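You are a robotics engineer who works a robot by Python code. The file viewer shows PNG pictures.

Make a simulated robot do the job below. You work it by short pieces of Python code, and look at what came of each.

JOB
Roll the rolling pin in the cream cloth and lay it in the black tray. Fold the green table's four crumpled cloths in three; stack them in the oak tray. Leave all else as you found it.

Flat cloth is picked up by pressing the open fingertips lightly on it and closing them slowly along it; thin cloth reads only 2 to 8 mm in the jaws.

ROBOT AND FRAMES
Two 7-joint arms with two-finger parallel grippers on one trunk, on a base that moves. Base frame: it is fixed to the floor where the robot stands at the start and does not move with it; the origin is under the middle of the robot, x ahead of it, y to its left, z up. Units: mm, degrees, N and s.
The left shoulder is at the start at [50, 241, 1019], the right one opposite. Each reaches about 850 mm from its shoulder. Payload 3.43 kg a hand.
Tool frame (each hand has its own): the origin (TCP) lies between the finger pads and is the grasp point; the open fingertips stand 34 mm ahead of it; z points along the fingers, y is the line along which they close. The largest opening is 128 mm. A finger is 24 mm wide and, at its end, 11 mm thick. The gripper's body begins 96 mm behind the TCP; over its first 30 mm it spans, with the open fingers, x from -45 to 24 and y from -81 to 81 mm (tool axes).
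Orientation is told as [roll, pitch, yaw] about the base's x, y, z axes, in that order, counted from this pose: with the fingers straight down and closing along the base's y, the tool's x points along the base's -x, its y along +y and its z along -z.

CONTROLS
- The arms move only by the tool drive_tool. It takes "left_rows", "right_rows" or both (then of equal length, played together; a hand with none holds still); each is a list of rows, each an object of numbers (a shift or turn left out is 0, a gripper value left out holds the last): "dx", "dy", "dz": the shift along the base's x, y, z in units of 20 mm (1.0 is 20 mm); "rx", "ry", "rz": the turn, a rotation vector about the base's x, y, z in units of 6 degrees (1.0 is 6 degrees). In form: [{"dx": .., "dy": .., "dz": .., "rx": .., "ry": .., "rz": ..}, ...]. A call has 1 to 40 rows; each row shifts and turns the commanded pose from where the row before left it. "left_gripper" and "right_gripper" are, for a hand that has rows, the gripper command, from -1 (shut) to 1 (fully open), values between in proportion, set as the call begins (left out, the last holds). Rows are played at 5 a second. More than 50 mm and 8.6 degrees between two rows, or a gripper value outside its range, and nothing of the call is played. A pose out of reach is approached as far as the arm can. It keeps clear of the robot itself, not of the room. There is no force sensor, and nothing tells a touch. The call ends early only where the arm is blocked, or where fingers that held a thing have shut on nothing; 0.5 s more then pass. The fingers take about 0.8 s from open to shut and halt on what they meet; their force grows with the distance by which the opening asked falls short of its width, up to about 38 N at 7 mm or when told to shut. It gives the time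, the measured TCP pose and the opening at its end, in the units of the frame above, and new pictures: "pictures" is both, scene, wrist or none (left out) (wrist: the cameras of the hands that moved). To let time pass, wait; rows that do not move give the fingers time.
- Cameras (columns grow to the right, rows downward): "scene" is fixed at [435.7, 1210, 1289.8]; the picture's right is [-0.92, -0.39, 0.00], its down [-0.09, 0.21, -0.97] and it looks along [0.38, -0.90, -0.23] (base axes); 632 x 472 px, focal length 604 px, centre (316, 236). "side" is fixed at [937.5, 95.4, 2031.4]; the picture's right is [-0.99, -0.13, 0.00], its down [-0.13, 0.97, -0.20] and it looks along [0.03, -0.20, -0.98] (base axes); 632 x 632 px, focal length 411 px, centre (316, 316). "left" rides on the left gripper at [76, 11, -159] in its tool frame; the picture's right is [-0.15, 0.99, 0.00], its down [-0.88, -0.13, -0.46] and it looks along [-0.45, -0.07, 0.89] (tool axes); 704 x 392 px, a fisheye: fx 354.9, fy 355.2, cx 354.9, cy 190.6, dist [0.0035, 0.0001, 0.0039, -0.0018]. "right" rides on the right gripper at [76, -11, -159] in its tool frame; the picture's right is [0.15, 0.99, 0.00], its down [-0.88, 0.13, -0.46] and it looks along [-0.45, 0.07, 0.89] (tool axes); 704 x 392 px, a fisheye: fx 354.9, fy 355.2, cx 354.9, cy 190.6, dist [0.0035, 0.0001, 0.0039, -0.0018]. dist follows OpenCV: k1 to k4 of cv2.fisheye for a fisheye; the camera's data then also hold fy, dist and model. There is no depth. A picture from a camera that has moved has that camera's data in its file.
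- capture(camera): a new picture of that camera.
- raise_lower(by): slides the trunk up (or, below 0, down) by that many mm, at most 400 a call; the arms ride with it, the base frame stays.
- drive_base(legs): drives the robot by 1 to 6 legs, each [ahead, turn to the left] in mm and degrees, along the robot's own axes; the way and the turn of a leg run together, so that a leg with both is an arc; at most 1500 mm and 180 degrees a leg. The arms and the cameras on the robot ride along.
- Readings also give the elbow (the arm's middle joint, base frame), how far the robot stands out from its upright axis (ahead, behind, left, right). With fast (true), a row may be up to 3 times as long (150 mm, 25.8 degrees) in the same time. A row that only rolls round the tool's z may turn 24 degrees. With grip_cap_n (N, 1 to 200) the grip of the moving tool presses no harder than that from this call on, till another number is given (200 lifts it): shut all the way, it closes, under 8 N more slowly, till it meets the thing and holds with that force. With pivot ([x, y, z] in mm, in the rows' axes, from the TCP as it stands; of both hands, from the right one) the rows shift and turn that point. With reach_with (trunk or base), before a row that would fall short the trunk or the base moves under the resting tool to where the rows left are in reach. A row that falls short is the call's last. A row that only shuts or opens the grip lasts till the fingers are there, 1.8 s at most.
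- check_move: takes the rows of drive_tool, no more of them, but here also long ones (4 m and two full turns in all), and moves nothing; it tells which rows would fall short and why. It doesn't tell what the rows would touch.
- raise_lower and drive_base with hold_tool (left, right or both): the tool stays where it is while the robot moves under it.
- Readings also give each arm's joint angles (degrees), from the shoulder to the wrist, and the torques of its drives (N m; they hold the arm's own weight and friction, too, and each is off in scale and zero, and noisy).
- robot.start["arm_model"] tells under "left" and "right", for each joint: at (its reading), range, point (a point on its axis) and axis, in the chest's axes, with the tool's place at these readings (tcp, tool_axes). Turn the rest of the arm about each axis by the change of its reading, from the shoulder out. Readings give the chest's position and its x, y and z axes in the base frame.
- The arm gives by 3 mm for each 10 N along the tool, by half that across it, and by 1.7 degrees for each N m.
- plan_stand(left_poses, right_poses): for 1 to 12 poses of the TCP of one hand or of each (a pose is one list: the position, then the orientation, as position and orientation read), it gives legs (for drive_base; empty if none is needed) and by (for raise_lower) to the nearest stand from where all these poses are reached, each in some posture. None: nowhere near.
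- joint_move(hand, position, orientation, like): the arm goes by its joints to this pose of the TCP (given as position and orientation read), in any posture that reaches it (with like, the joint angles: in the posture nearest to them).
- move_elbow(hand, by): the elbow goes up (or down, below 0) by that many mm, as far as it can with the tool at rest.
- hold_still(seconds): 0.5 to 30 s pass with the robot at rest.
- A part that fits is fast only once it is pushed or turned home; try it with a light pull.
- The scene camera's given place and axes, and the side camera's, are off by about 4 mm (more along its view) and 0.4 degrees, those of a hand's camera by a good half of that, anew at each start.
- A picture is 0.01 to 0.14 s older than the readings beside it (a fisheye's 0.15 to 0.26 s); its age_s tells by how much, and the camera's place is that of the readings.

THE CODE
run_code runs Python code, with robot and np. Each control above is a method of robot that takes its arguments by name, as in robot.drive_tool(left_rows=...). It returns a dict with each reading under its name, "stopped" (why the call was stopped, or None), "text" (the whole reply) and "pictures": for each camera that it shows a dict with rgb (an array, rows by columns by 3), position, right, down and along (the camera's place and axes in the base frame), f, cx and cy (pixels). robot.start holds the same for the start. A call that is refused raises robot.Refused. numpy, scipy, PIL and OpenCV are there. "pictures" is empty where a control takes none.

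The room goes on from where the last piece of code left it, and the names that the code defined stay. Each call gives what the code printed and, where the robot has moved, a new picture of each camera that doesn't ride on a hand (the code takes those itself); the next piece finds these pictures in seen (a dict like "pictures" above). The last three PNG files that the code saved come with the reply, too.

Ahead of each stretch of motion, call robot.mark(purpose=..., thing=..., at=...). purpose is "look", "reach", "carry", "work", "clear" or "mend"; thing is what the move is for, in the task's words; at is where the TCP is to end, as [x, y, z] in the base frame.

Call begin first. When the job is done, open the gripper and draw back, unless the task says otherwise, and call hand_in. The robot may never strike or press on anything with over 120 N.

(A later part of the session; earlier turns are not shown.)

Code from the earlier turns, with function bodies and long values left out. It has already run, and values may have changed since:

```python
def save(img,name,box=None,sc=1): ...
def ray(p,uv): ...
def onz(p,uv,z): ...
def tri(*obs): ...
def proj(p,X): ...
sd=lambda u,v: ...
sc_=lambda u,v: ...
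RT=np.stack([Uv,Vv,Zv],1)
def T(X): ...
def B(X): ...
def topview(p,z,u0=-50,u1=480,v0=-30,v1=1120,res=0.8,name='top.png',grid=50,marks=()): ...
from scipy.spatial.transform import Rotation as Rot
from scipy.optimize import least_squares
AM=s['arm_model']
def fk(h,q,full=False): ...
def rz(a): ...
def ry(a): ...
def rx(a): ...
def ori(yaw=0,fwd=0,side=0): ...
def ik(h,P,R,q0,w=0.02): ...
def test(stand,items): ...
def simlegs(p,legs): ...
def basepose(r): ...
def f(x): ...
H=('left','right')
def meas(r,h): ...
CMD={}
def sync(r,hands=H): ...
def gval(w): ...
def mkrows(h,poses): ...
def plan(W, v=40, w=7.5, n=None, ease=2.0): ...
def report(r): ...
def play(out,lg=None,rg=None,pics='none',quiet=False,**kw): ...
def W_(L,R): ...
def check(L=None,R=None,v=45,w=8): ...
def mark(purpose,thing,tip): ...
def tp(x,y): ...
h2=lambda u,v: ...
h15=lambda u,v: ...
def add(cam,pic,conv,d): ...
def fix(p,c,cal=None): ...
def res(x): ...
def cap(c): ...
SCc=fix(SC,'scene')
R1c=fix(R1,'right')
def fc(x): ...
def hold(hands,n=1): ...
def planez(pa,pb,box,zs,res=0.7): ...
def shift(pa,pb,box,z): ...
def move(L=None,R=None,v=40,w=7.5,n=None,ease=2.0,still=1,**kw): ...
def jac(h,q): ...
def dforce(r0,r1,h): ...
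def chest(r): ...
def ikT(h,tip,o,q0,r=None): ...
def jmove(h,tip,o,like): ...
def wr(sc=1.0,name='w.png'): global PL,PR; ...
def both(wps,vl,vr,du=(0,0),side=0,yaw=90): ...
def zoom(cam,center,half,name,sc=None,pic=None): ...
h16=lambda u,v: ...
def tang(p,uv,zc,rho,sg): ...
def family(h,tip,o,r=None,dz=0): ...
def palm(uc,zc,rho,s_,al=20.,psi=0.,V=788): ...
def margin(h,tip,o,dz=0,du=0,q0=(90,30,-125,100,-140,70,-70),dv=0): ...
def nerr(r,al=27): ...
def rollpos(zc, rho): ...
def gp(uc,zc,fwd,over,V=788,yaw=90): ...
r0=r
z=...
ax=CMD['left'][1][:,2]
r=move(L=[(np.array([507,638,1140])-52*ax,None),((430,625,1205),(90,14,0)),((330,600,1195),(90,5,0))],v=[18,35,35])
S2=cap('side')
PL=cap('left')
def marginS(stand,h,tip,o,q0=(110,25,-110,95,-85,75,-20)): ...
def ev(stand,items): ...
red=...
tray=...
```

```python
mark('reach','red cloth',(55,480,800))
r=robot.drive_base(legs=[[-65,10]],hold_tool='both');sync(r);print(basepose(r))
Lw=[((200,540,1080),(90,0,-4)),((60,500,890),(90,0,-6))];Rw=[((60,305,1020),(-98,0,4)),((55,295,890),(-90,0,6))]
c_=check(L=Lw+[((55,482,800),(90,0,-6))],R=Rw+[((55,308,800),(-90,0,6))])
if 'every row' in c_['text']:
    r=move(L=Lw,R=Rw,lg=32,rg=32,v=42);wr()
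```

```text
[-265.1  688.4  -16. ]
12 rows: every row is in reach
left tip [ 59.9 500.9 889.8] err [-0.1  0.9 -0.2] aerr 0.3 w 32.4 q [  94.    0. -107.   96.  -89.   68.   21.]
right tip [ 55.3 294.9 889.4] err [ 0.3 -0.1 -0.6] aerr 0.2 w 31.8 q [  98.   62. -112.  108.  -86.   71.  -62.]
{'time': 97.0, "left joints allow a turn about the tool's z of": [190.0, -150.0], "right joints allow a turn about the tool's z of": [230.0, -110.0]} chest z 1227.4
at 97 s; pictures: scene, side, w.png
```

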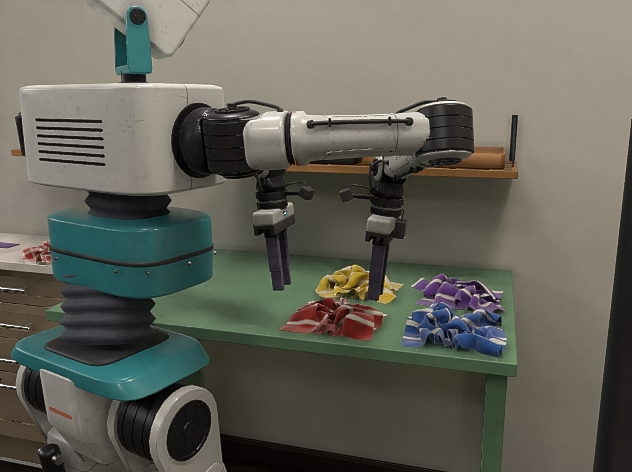

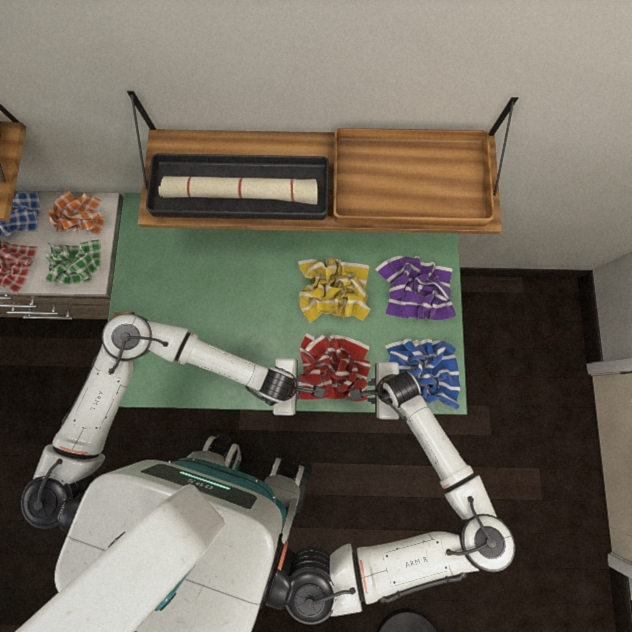

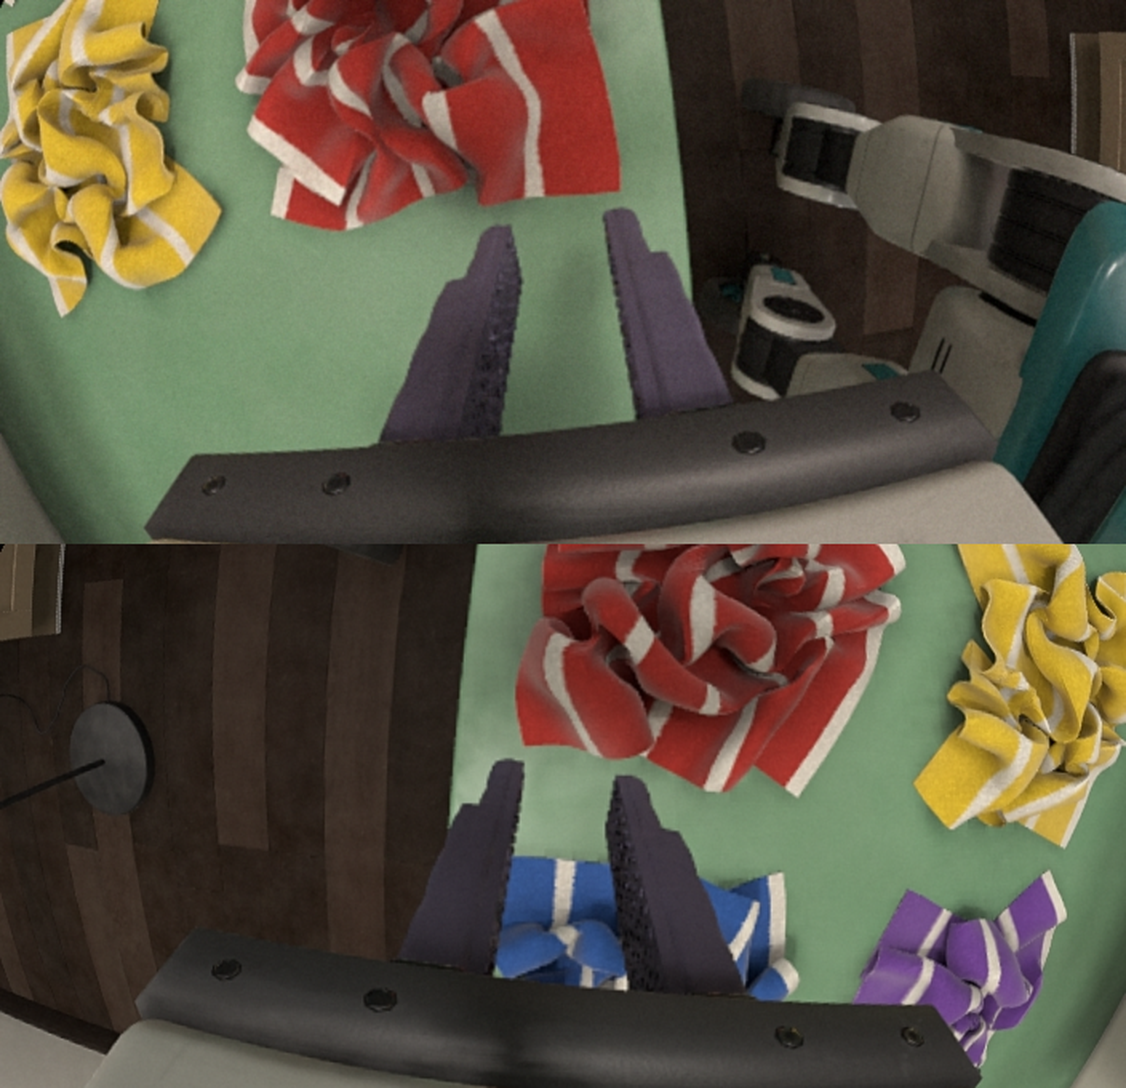

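```python
def t3(*o):
    X,e=tri(*o);return T(X).round(1),round(e,1)
hR=lambda u,v:h16(u,v-544)
print('FL',t3((PL,h16(620,190)),(R1c,h2(934,154)),(SCc,sc_(675,625))),T(onz(PL,h16(620,190),800.5)))
print('FL stripe',T(onz(PL,h16(534,196),801)))
print('FR',t3((PR,hR(523,745)),(R1c,h2(682,113)),(SCc,sc_(917,649))),T(onz(PR,hR(523,745),800.5)))
print('FR stripe',t3((PR,hR(596,755)),(R1c,h2(679,164)),(SCc,sc_(920,612))))
print('FR stripe inner',t3((PR,hR(551,655)),(SCc,sc_(853,592))))
print('FR edge inner',t3((PR,hR(516,686)),(SCc,sc_(836,640))))
_=topview(PR,801,0,250,230,420,res=0.25,name='a.png',grid=25);_=topview(PL,801,0,250,370,560,res=0.25,name='b.png',grid=25)
```

```text
FL (array([ 29.7, 498.1, 799.2]), np.float64(0.7)) [ 29.7 498.4 800.5]
FL stripe [ 73.9 495.4 801. ]
FR (array([ 33.6, 293.6, 799.9]), np.float64(2.0)) [ 34.2 295.2 800.5]
FR stripe (array([ 70.5, 297.7, 817.5]), np.float64(0.8))
FR stripe inner (array([ 42.1, 345.7, 840.2]), np.float64(1.4))
FR edge inner (array([ 23.1, 340.5, 807.6]), np.float64(15.2))
at 97 s; pictures: a.png, b.png
```

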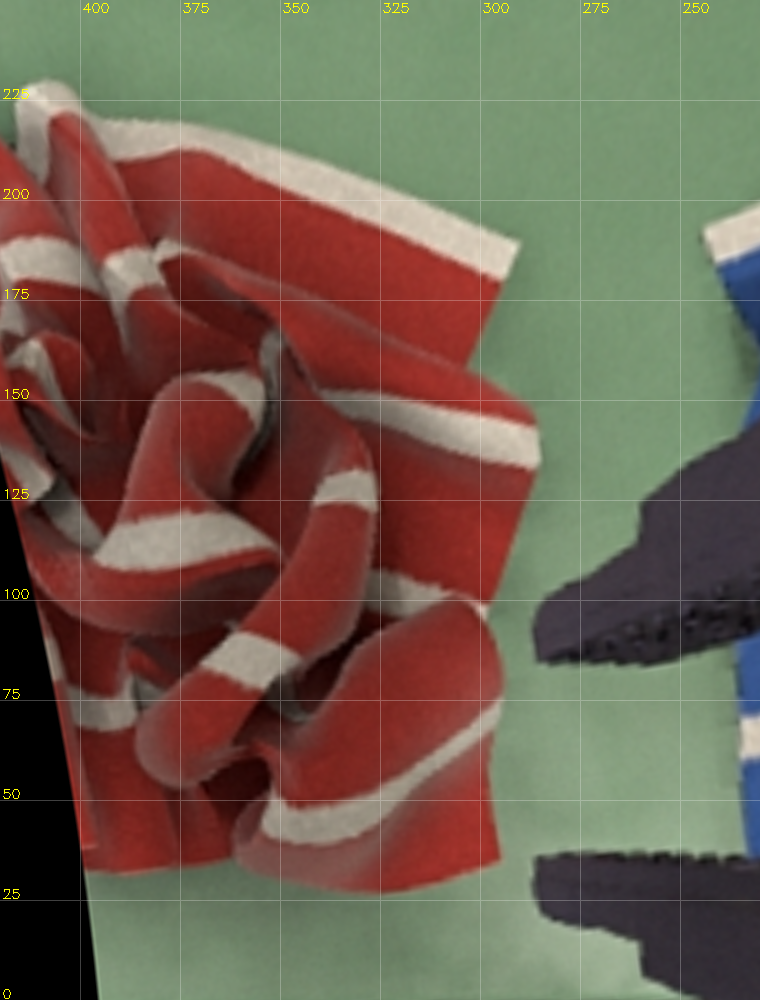

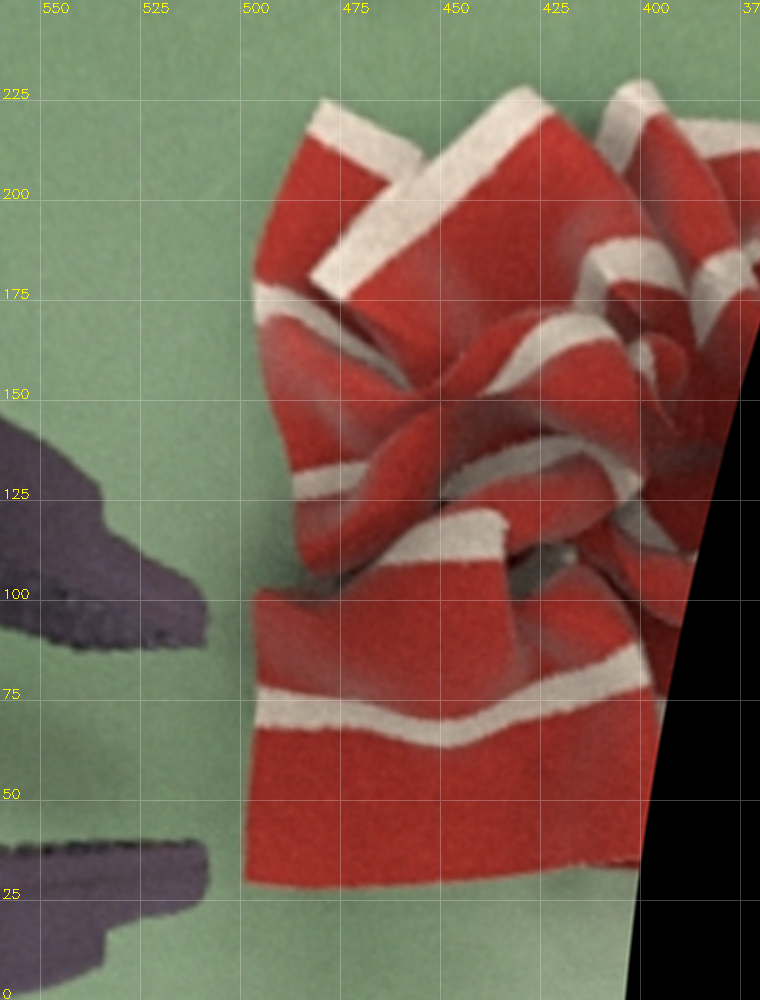

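```python
r0=r
r=move(L=[((56,483,835),None),((56,482,800.4),None)],R=[((56,309,835),None),((55,310,800.4),None)],v=[30,14],lg=30,rg=30)
print(dforce(r0,r,'left'),dforce(r0,r,'right'));wr()
```

```text
left tip [ 55.8 481.5 802.6] err [-0.2 -0.5  2.2] aerr 0.3 w 29.4 q [  85.   -6. -114.   85.  -96.   61.   20.]
right tip [ 55.7 310.  802.7] err [0.7 0.  2.3] aerr 0.1 w 28.8 q [  89.   56. -118.  103.  -92.   59.  -60.]
{'time': 98.4, "left joints allow a turn about the tool's z of": [190.0, -150.0], "right joints allow a turn about the tool's z of": [230.0, -110.0]} chest z 1228.5
[1.3 0.5 6.9] [-0.2  0.2  5.1]
at 99 s; pictures: scene, side, w.png
```

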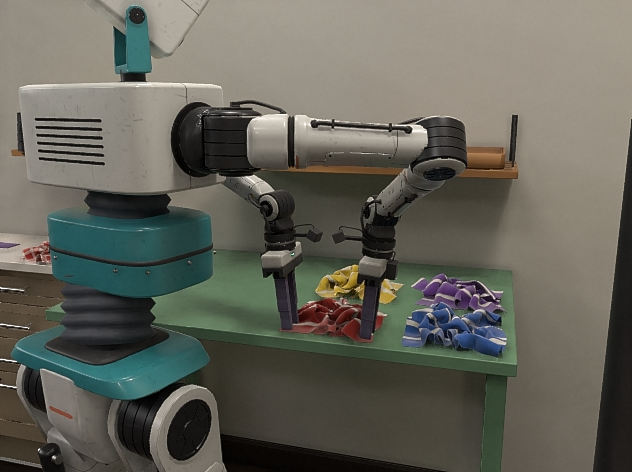

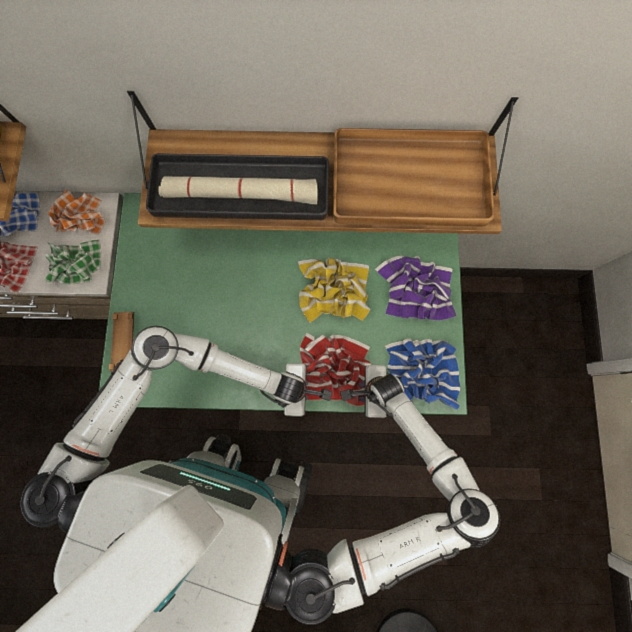

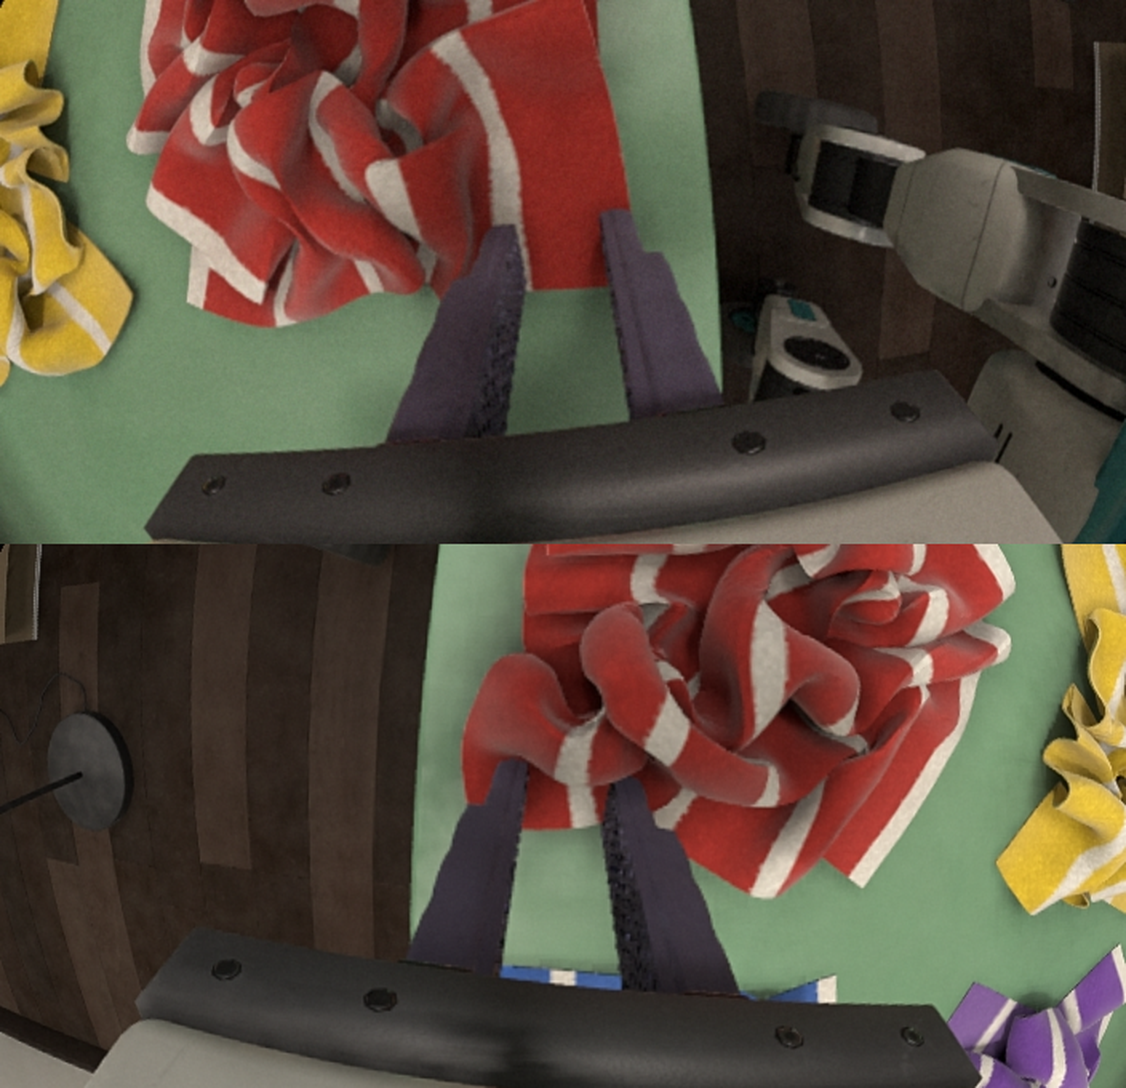

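```python
print(T(onz(PR,hR(578,826),801)),T(onz(PR,hR(463,760),801)))
r=move(R=[((52,310,807),None),((45,310,807),None),((42,310,800.4),None)],v=7,ease=0)
wr(name='w0.png')
mark('work','red cloth',(56,482,800))
r=play(hold(H),lg=15,rg=15,quiet=True,grip_cap_n=35)
r=play(hold(H),lg=0,rg=0)
wr()
```

```text
[ 62.1 299.5 801. ] [ 16.5 319.1 801. ]
left tip [ 55.8 481.5 802.7] err [-0.2 -0.5  2.3] aerr 0.2 w 29.4 q [  85.   -6. -114.   85.  -96.   61.   20.]
right tip [ 42.6 310.3 802.7] err [0.6 0.3 2.3] aerr 0.1 w 28.8 q [  89.   58. -119.  106.  -94.   59.  -59.]
{'time': 99.6, "right joints allow a turn about the tool's z of": [230.0, -110.0]} chest z 1228.4
left tip [ 55.7 481.7 802.7] err [-0.3 -0.3  2.3] aerr 0.2 w 0.0 q [  85.   -6. -114.   86.  -96.   61.   20.]
right tip [ 42.4 310.6 802.8] err [0.4 0.6 2.4] aerr 0.3 w 1.8 q [  89.   58. -119.  106.  -94.   59.  -58.]
{'time': 101.4, "left joints allow a turn about the tool's z of": [190.0, -150.0], "right joints allow a turn about the tool's z of": [230.0, -110.0]} chest z 1228.3
at 101 s; pictures: scene, side, w0.png, w.png
```

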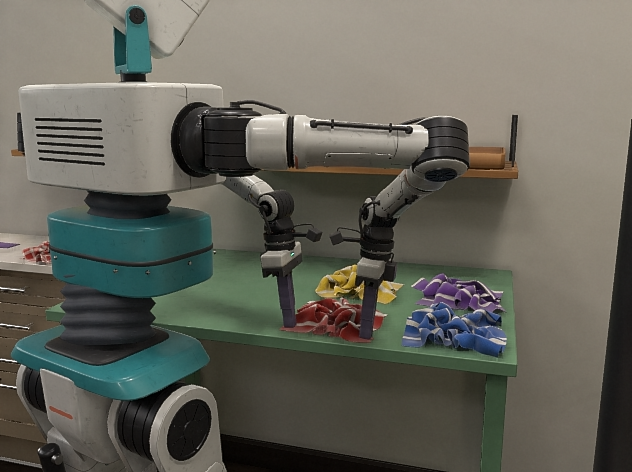

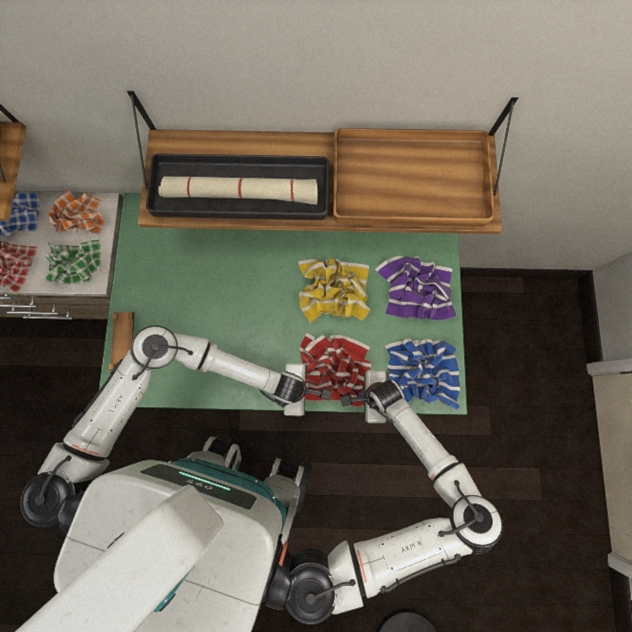

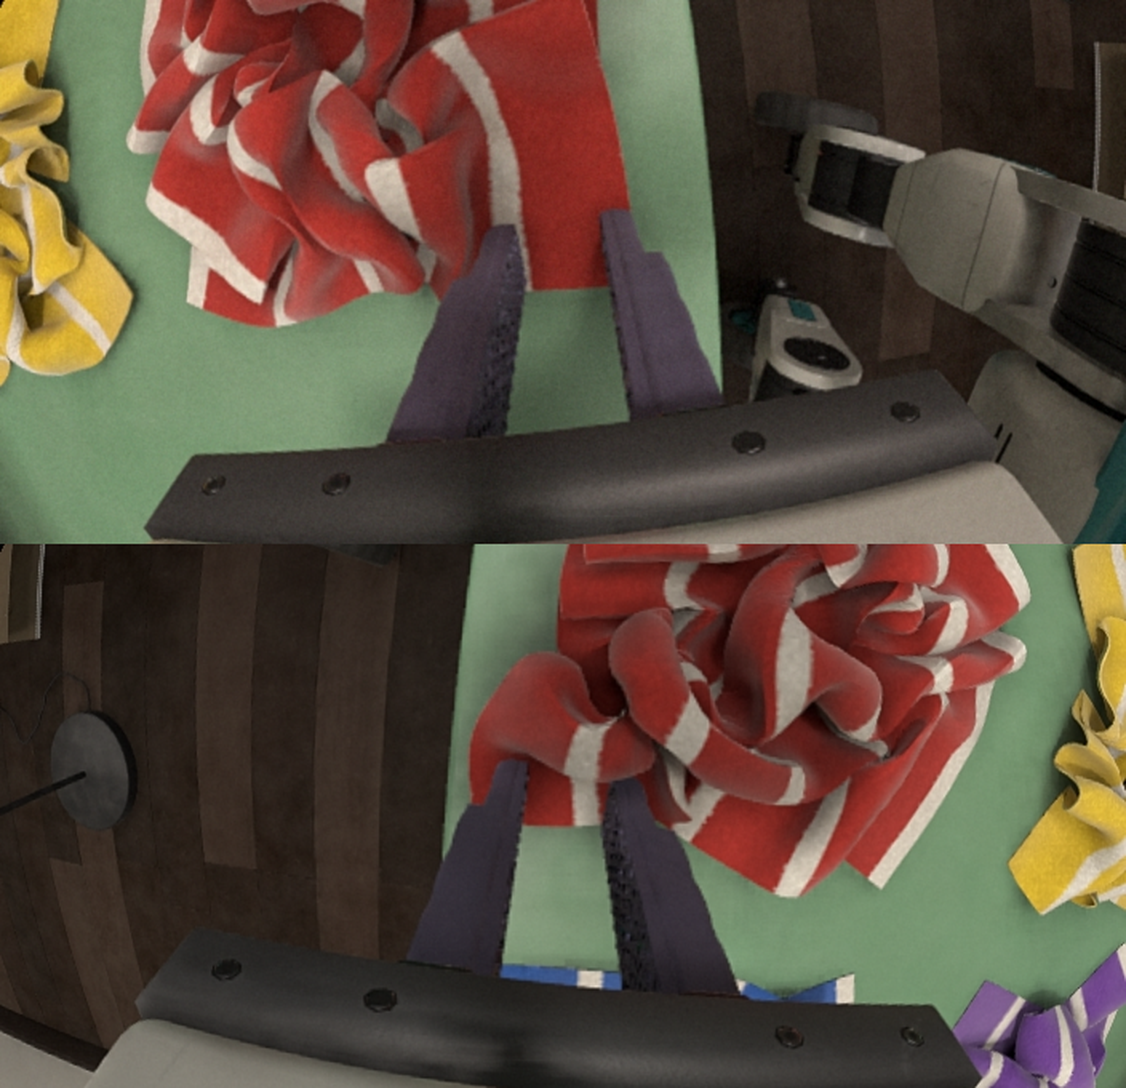

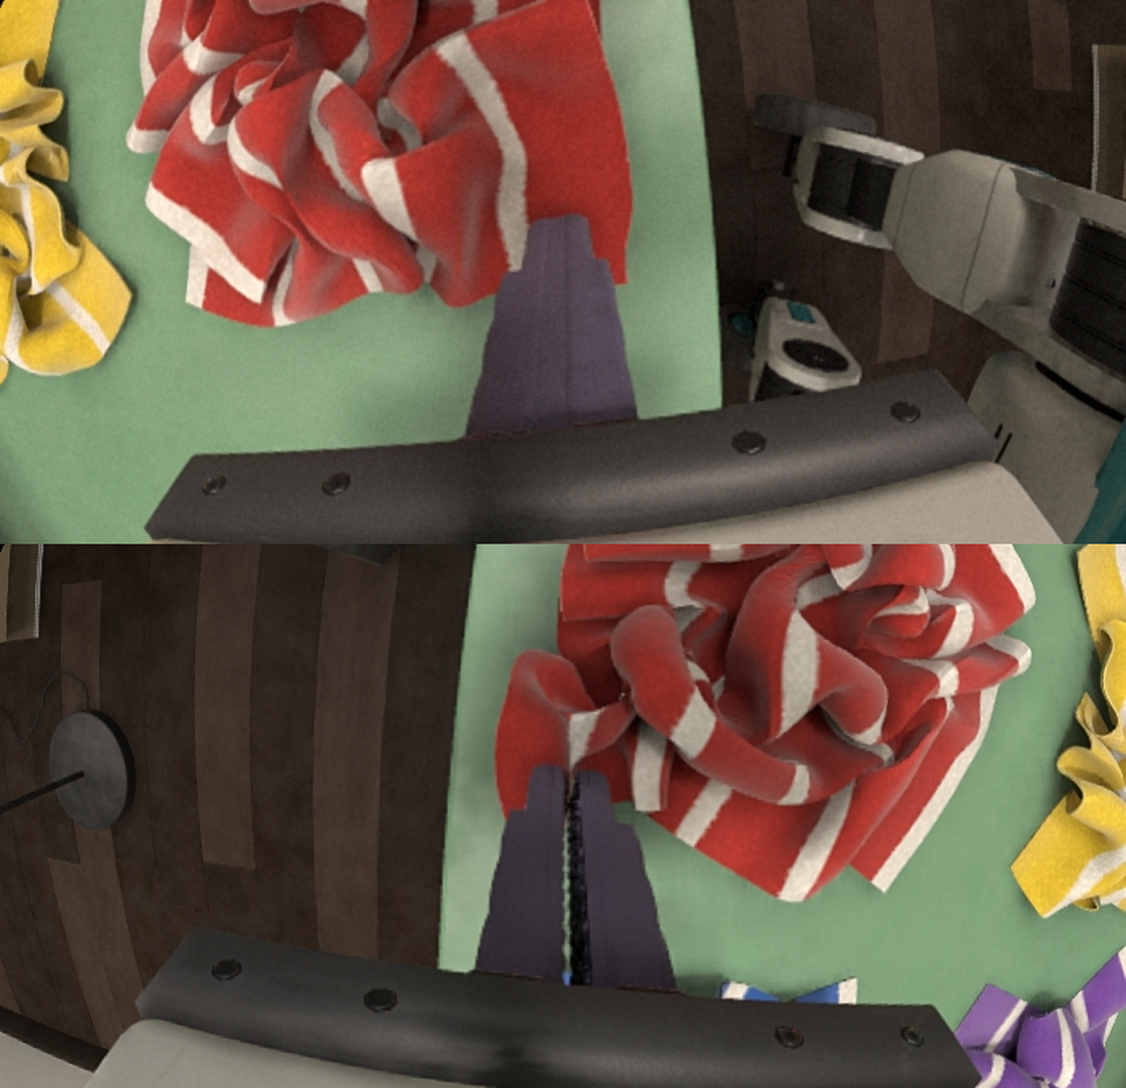

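```python
mark('mend','red cloth',(68,481,799))
r=move(L=[((58,482,812),(90,0,-4))],R=[((44,306,812),(-90,0,12))],v=10,still=0,quiet=True)
r0=r
r=move(L=[((67,481,812),(90,0,0))],n=2,lg=40,still=0,quiet=True)
r=move(L=[((67,481,798.8),None)],v=7,still=0);print(dforce(r0,r,'left'))
r=play(hold(['left']),lg=29,quiet=True)
wr()
```

```text
left tip [ 66.7 480.7 801.5] err [-0.3 -0.3  2.7] aerr 0.1 w 39.9 q [  84.  -10. -113.   76.  -91.   67.   14.]
right tip [ 44.1 306.7 811.9] err [ 0.1  0.7 -0.1] aerr 0.3 w 1.8 q [  88.   61. -116.  103.  -85.   58.  -68.]
{'time': 104.6, "left joints allow a turn about the tool's z of": [180.0, -160.0]} chest z 1228.4
[-0.4  1.1  7. ]
at 105 s; pictures: scene, side, w.png
```

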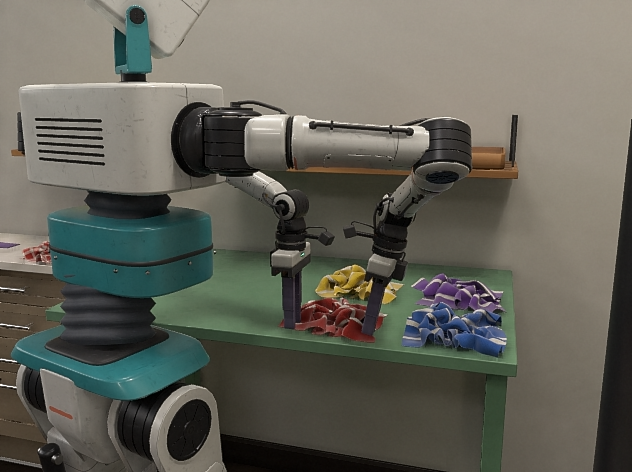

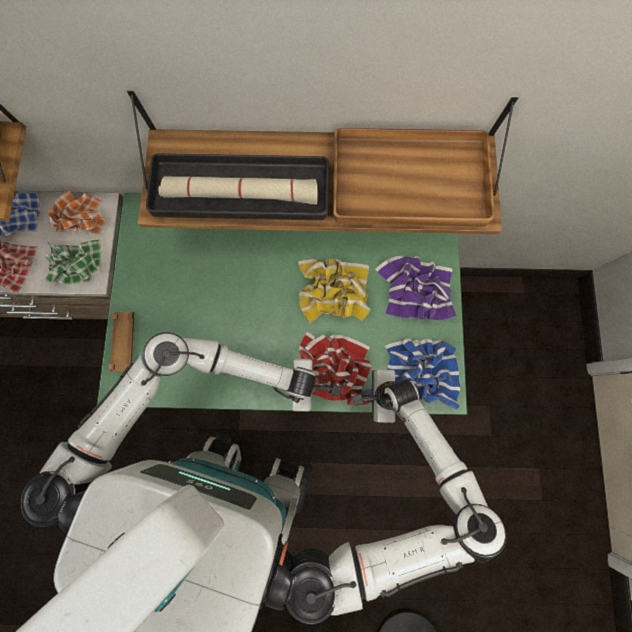

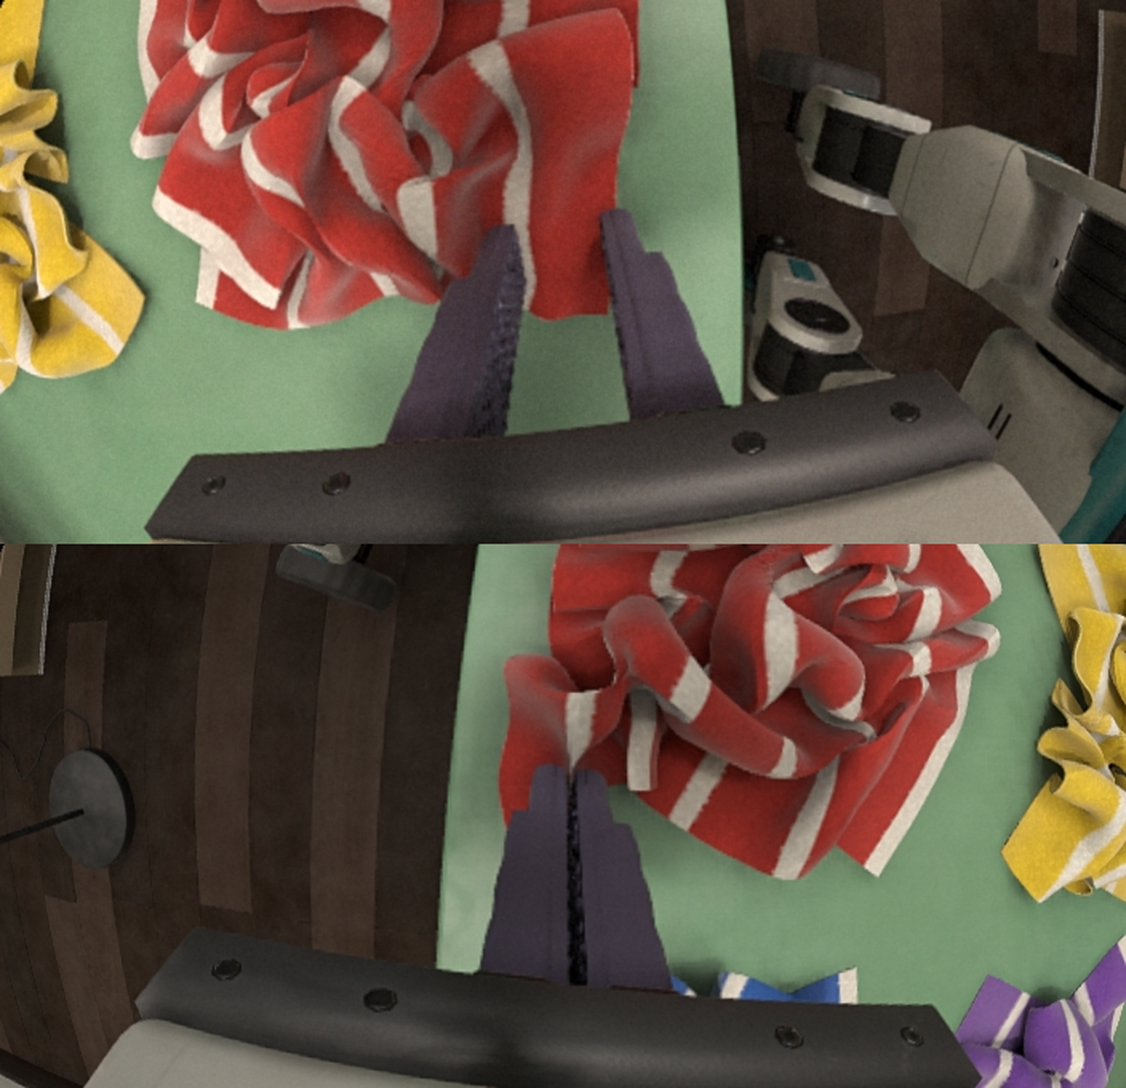

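```python
r=play(hold(['left']),lg=16,quiet=True)
r=play(hold(['left']),lg=0)
wr()
def pair(wps,yaw=90):
    # (U, Vcentre, z, spacing, forward tilt, side tilt)
    return dict(L=[((u,vc+sp/2,z),(yaw,f,-sd_)) for u,vc,z,sp,f,sd_ in wps],R=[((u,vc-sp/2,z),(-yaw,f,sd_)) for u,vc,z,sp,f,sd_ in wps])
check(**pair([(80,400,900,200,0,4),(120,440,1020,225,5,0),(180,520,1120,235,15,0),(300,690,1120,250,25,0),(385,690,1110,260,30,0),(220,690,930,260,15,0),(70,690,802,260,0,0)]))
```

```text
left tip [ 67.6 480.  801.6] err [ 0.6 -1.   2.8] aerr 0.3 w 2.1 q [  84.  -10. -113.   76.  -91.   67.   14.]
right tip [ 44.3 306.4 812.1] err [0.3 0.4 0.1] aerr 0.3 w 1.8 q [  88.   61. -116.  103.  -85.   58.  -68.]
{'time': 107.3, "left joints allow a turn about the tool's z of": [180.0, -160.0]} chest z 1228.3
29 rows: every row is in reach
at 107 s; pictures: scene, side, w.png
```

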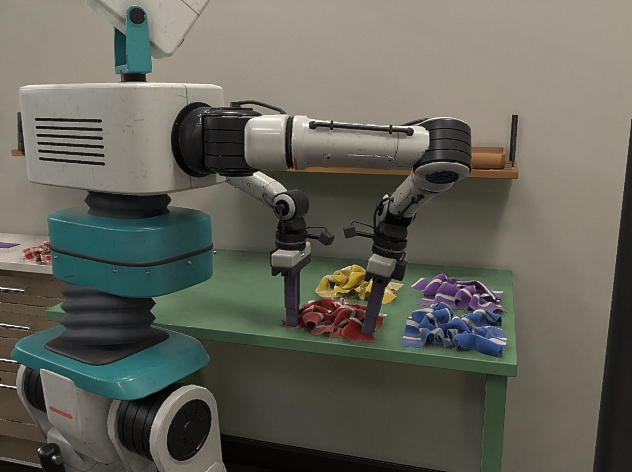

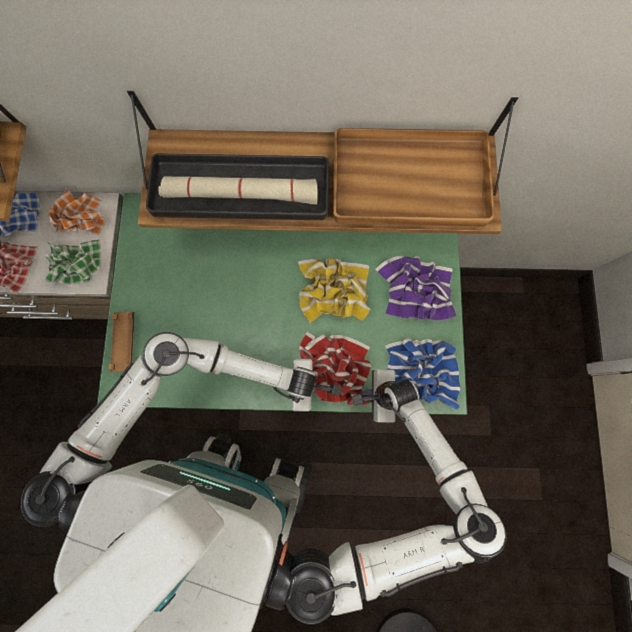

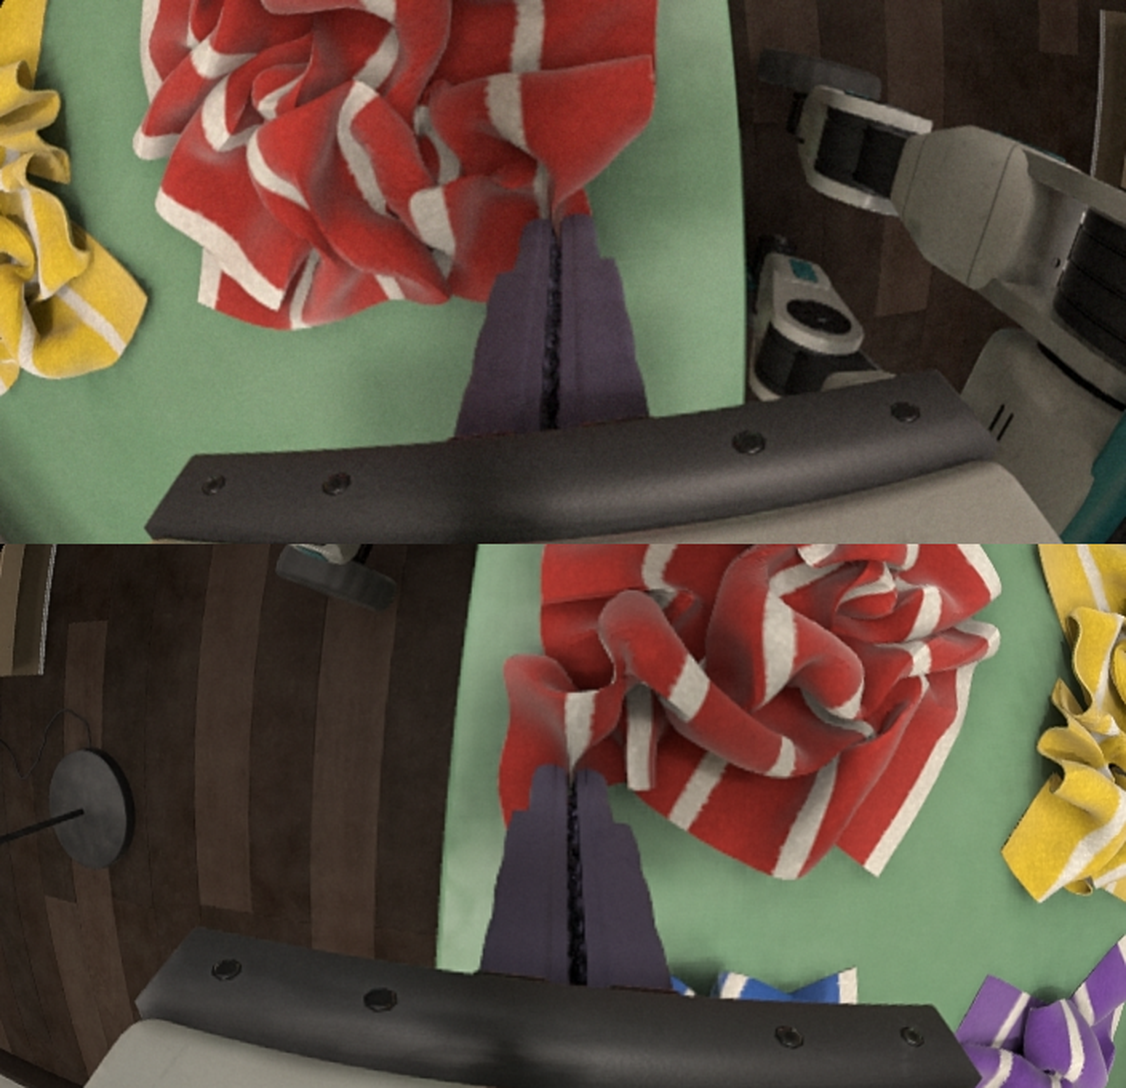

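```python
mark('work','red cloth',(150,580,1135))
r=move(**pair([(75,400,880,190,0,5),(110,425,1020,215,5,1),(150,470,1135,225,12,0)]),v=36)
wr()
C2=zoom('scene',(150,470,980),(110,100),'a.png',sc=5)
```

```text
left tip [ 150.3  583.  1135.5] err [0.3 0.5 0.5] aerr 0.3 w 1.8 q [120.  13. -92.  95. -73.  94.   7.]
right tip [ 149.7  358.2 1134.9] err [-0.3  0.7 -0.1] aerr 0.2 w 1.8 q [121.  45. -99.  99. -74.  90. -52.]
{'time': 110.4, "left joints allow a turn about the tool's z of": [180.0, -200.0], "right joints allow a turn about the tool's z of": [230.0, -120.0]} chest z 1227.1
a.png box (197, 138, 417, 338) scale 5
at 111 s; pictures: scene, side, w.png, a.png
```

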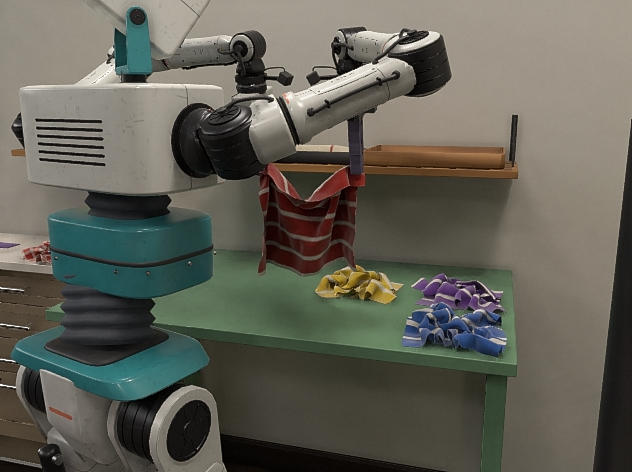

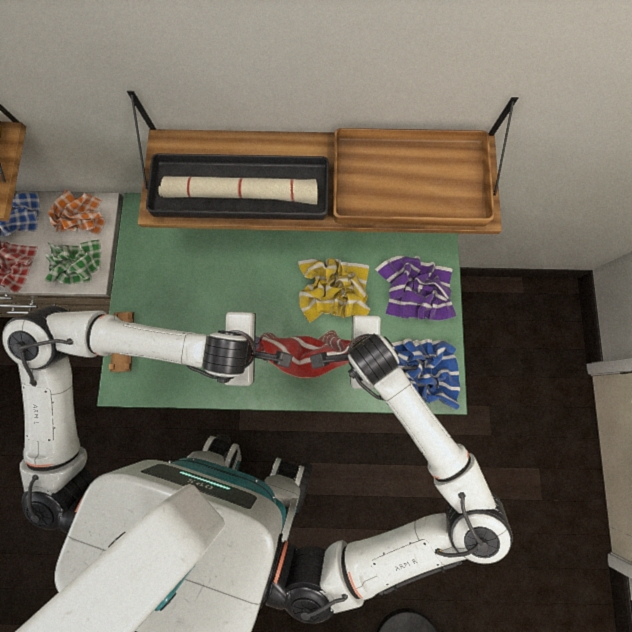

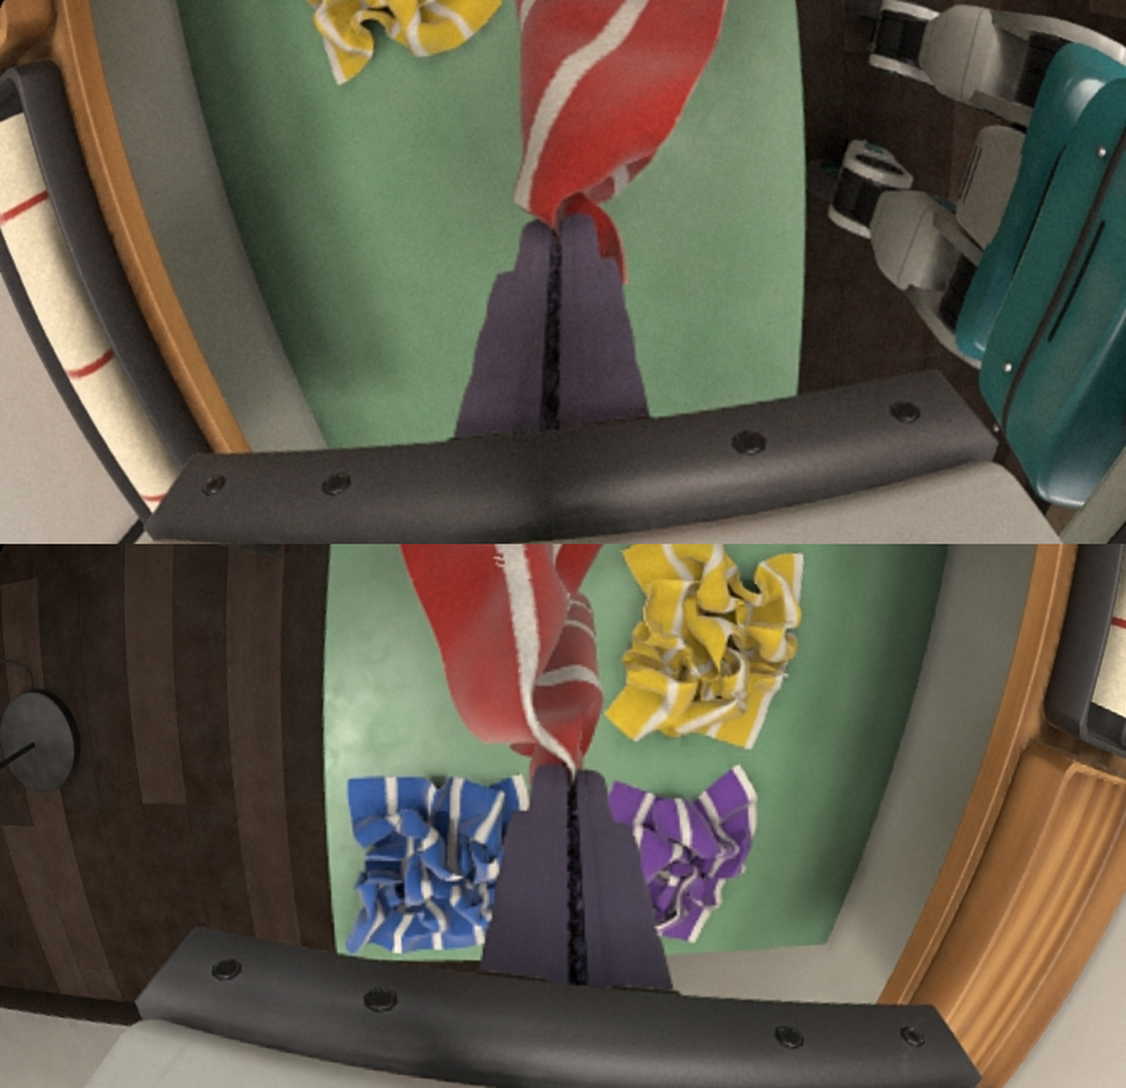

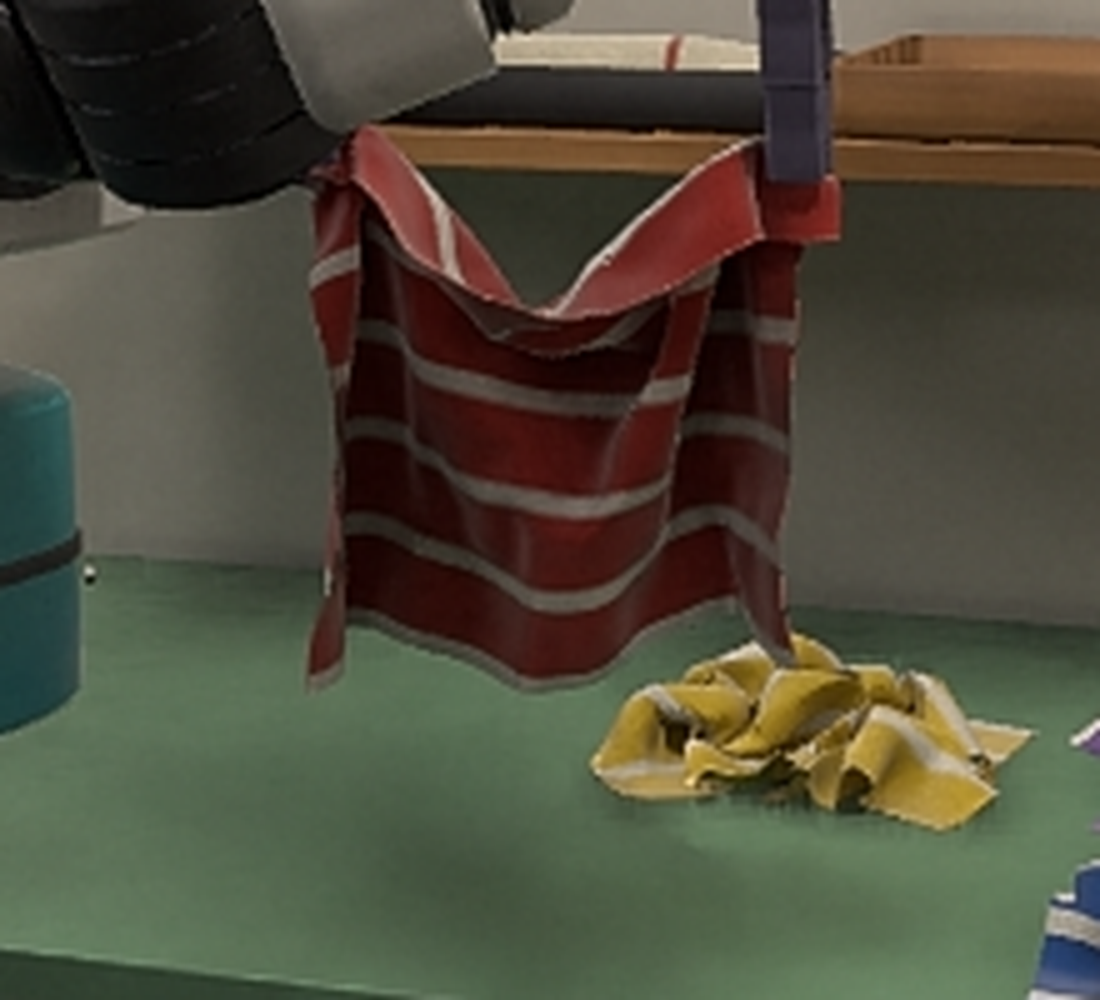

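```python
def onU(p,uv,U):
    o,d=ray(p,uv);o=T(o);d=d@RT;return o+d*(U-o[0])/d[0]
z5=lambda u,v:(197+u/5-0.5,138+v/5-0.5)
pts=np.array([onU(C2,z5(*a),148) for a in [(365,128),(430,185),(490,265),(535,312),(560,305),(610,245),(680,185),(757,140)]]);print(pts,np.linalg.norm(np.diff(pts,axis=0),axis=1).sum())
for a in [(770,328),(770,440),(770,552),(788,665),(838,240)]: print(onU(C2,z5(*a),145))
r0=r
r=move(**pair([(200,520,1135,268,16,0)]),v=25)
print(dforce(r0,r,'left'),dforce(r0,r,'right'))
wr()
C2=zoom('scene',(200,520,980),(110,100),'a.png',sc=5)
```

```text
[[ 148.   558.7 1148.9]
 [ 148.   527.7 1124.1]
 [ 148.   499.4 1088.8]
 [ 148.   478.2 1068.3]
 [ 148.   466.3 1072.1]
 [ 148.   442.8 1100.2]
 [ 148.   410.6 1128.1]
 [ 148.   375.9 1149. ]] 246.6082174625007
[ 145.   368.4 1066.8]
[ 145.   367.8 1016.4]
[145.  367.2 965.2]
[145.  358.3 913.4]
[ 145.   338.5 1107. ]
left tip [ 200.1  654.  1135. ] err [0.1 0.  0. ] aerr 0.3 w 1.8 q [120.  26. -95. 103. -78.  93.   1.]
right tip [ 199.9  386.2 1134.7] err [-0.1  0.2 -0.3] aerr 0.2 w 1.8 q [118.  38. -99.  94. -77.  85. -51.]
{'time': 115.8, "left joints allow a turn about the tool's z of": [170.0, -200.0], "right joints allow a turn about the tool's z of": [240.0, -120.0]} chest z 1226.5
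[ 0.3  0.1 -0.6] [-0.6  0.4 -0.1]
a.png box (183, 132, 403, 332) scale 5
at 117 s; pictures: scene, side, w.png, a.png
```

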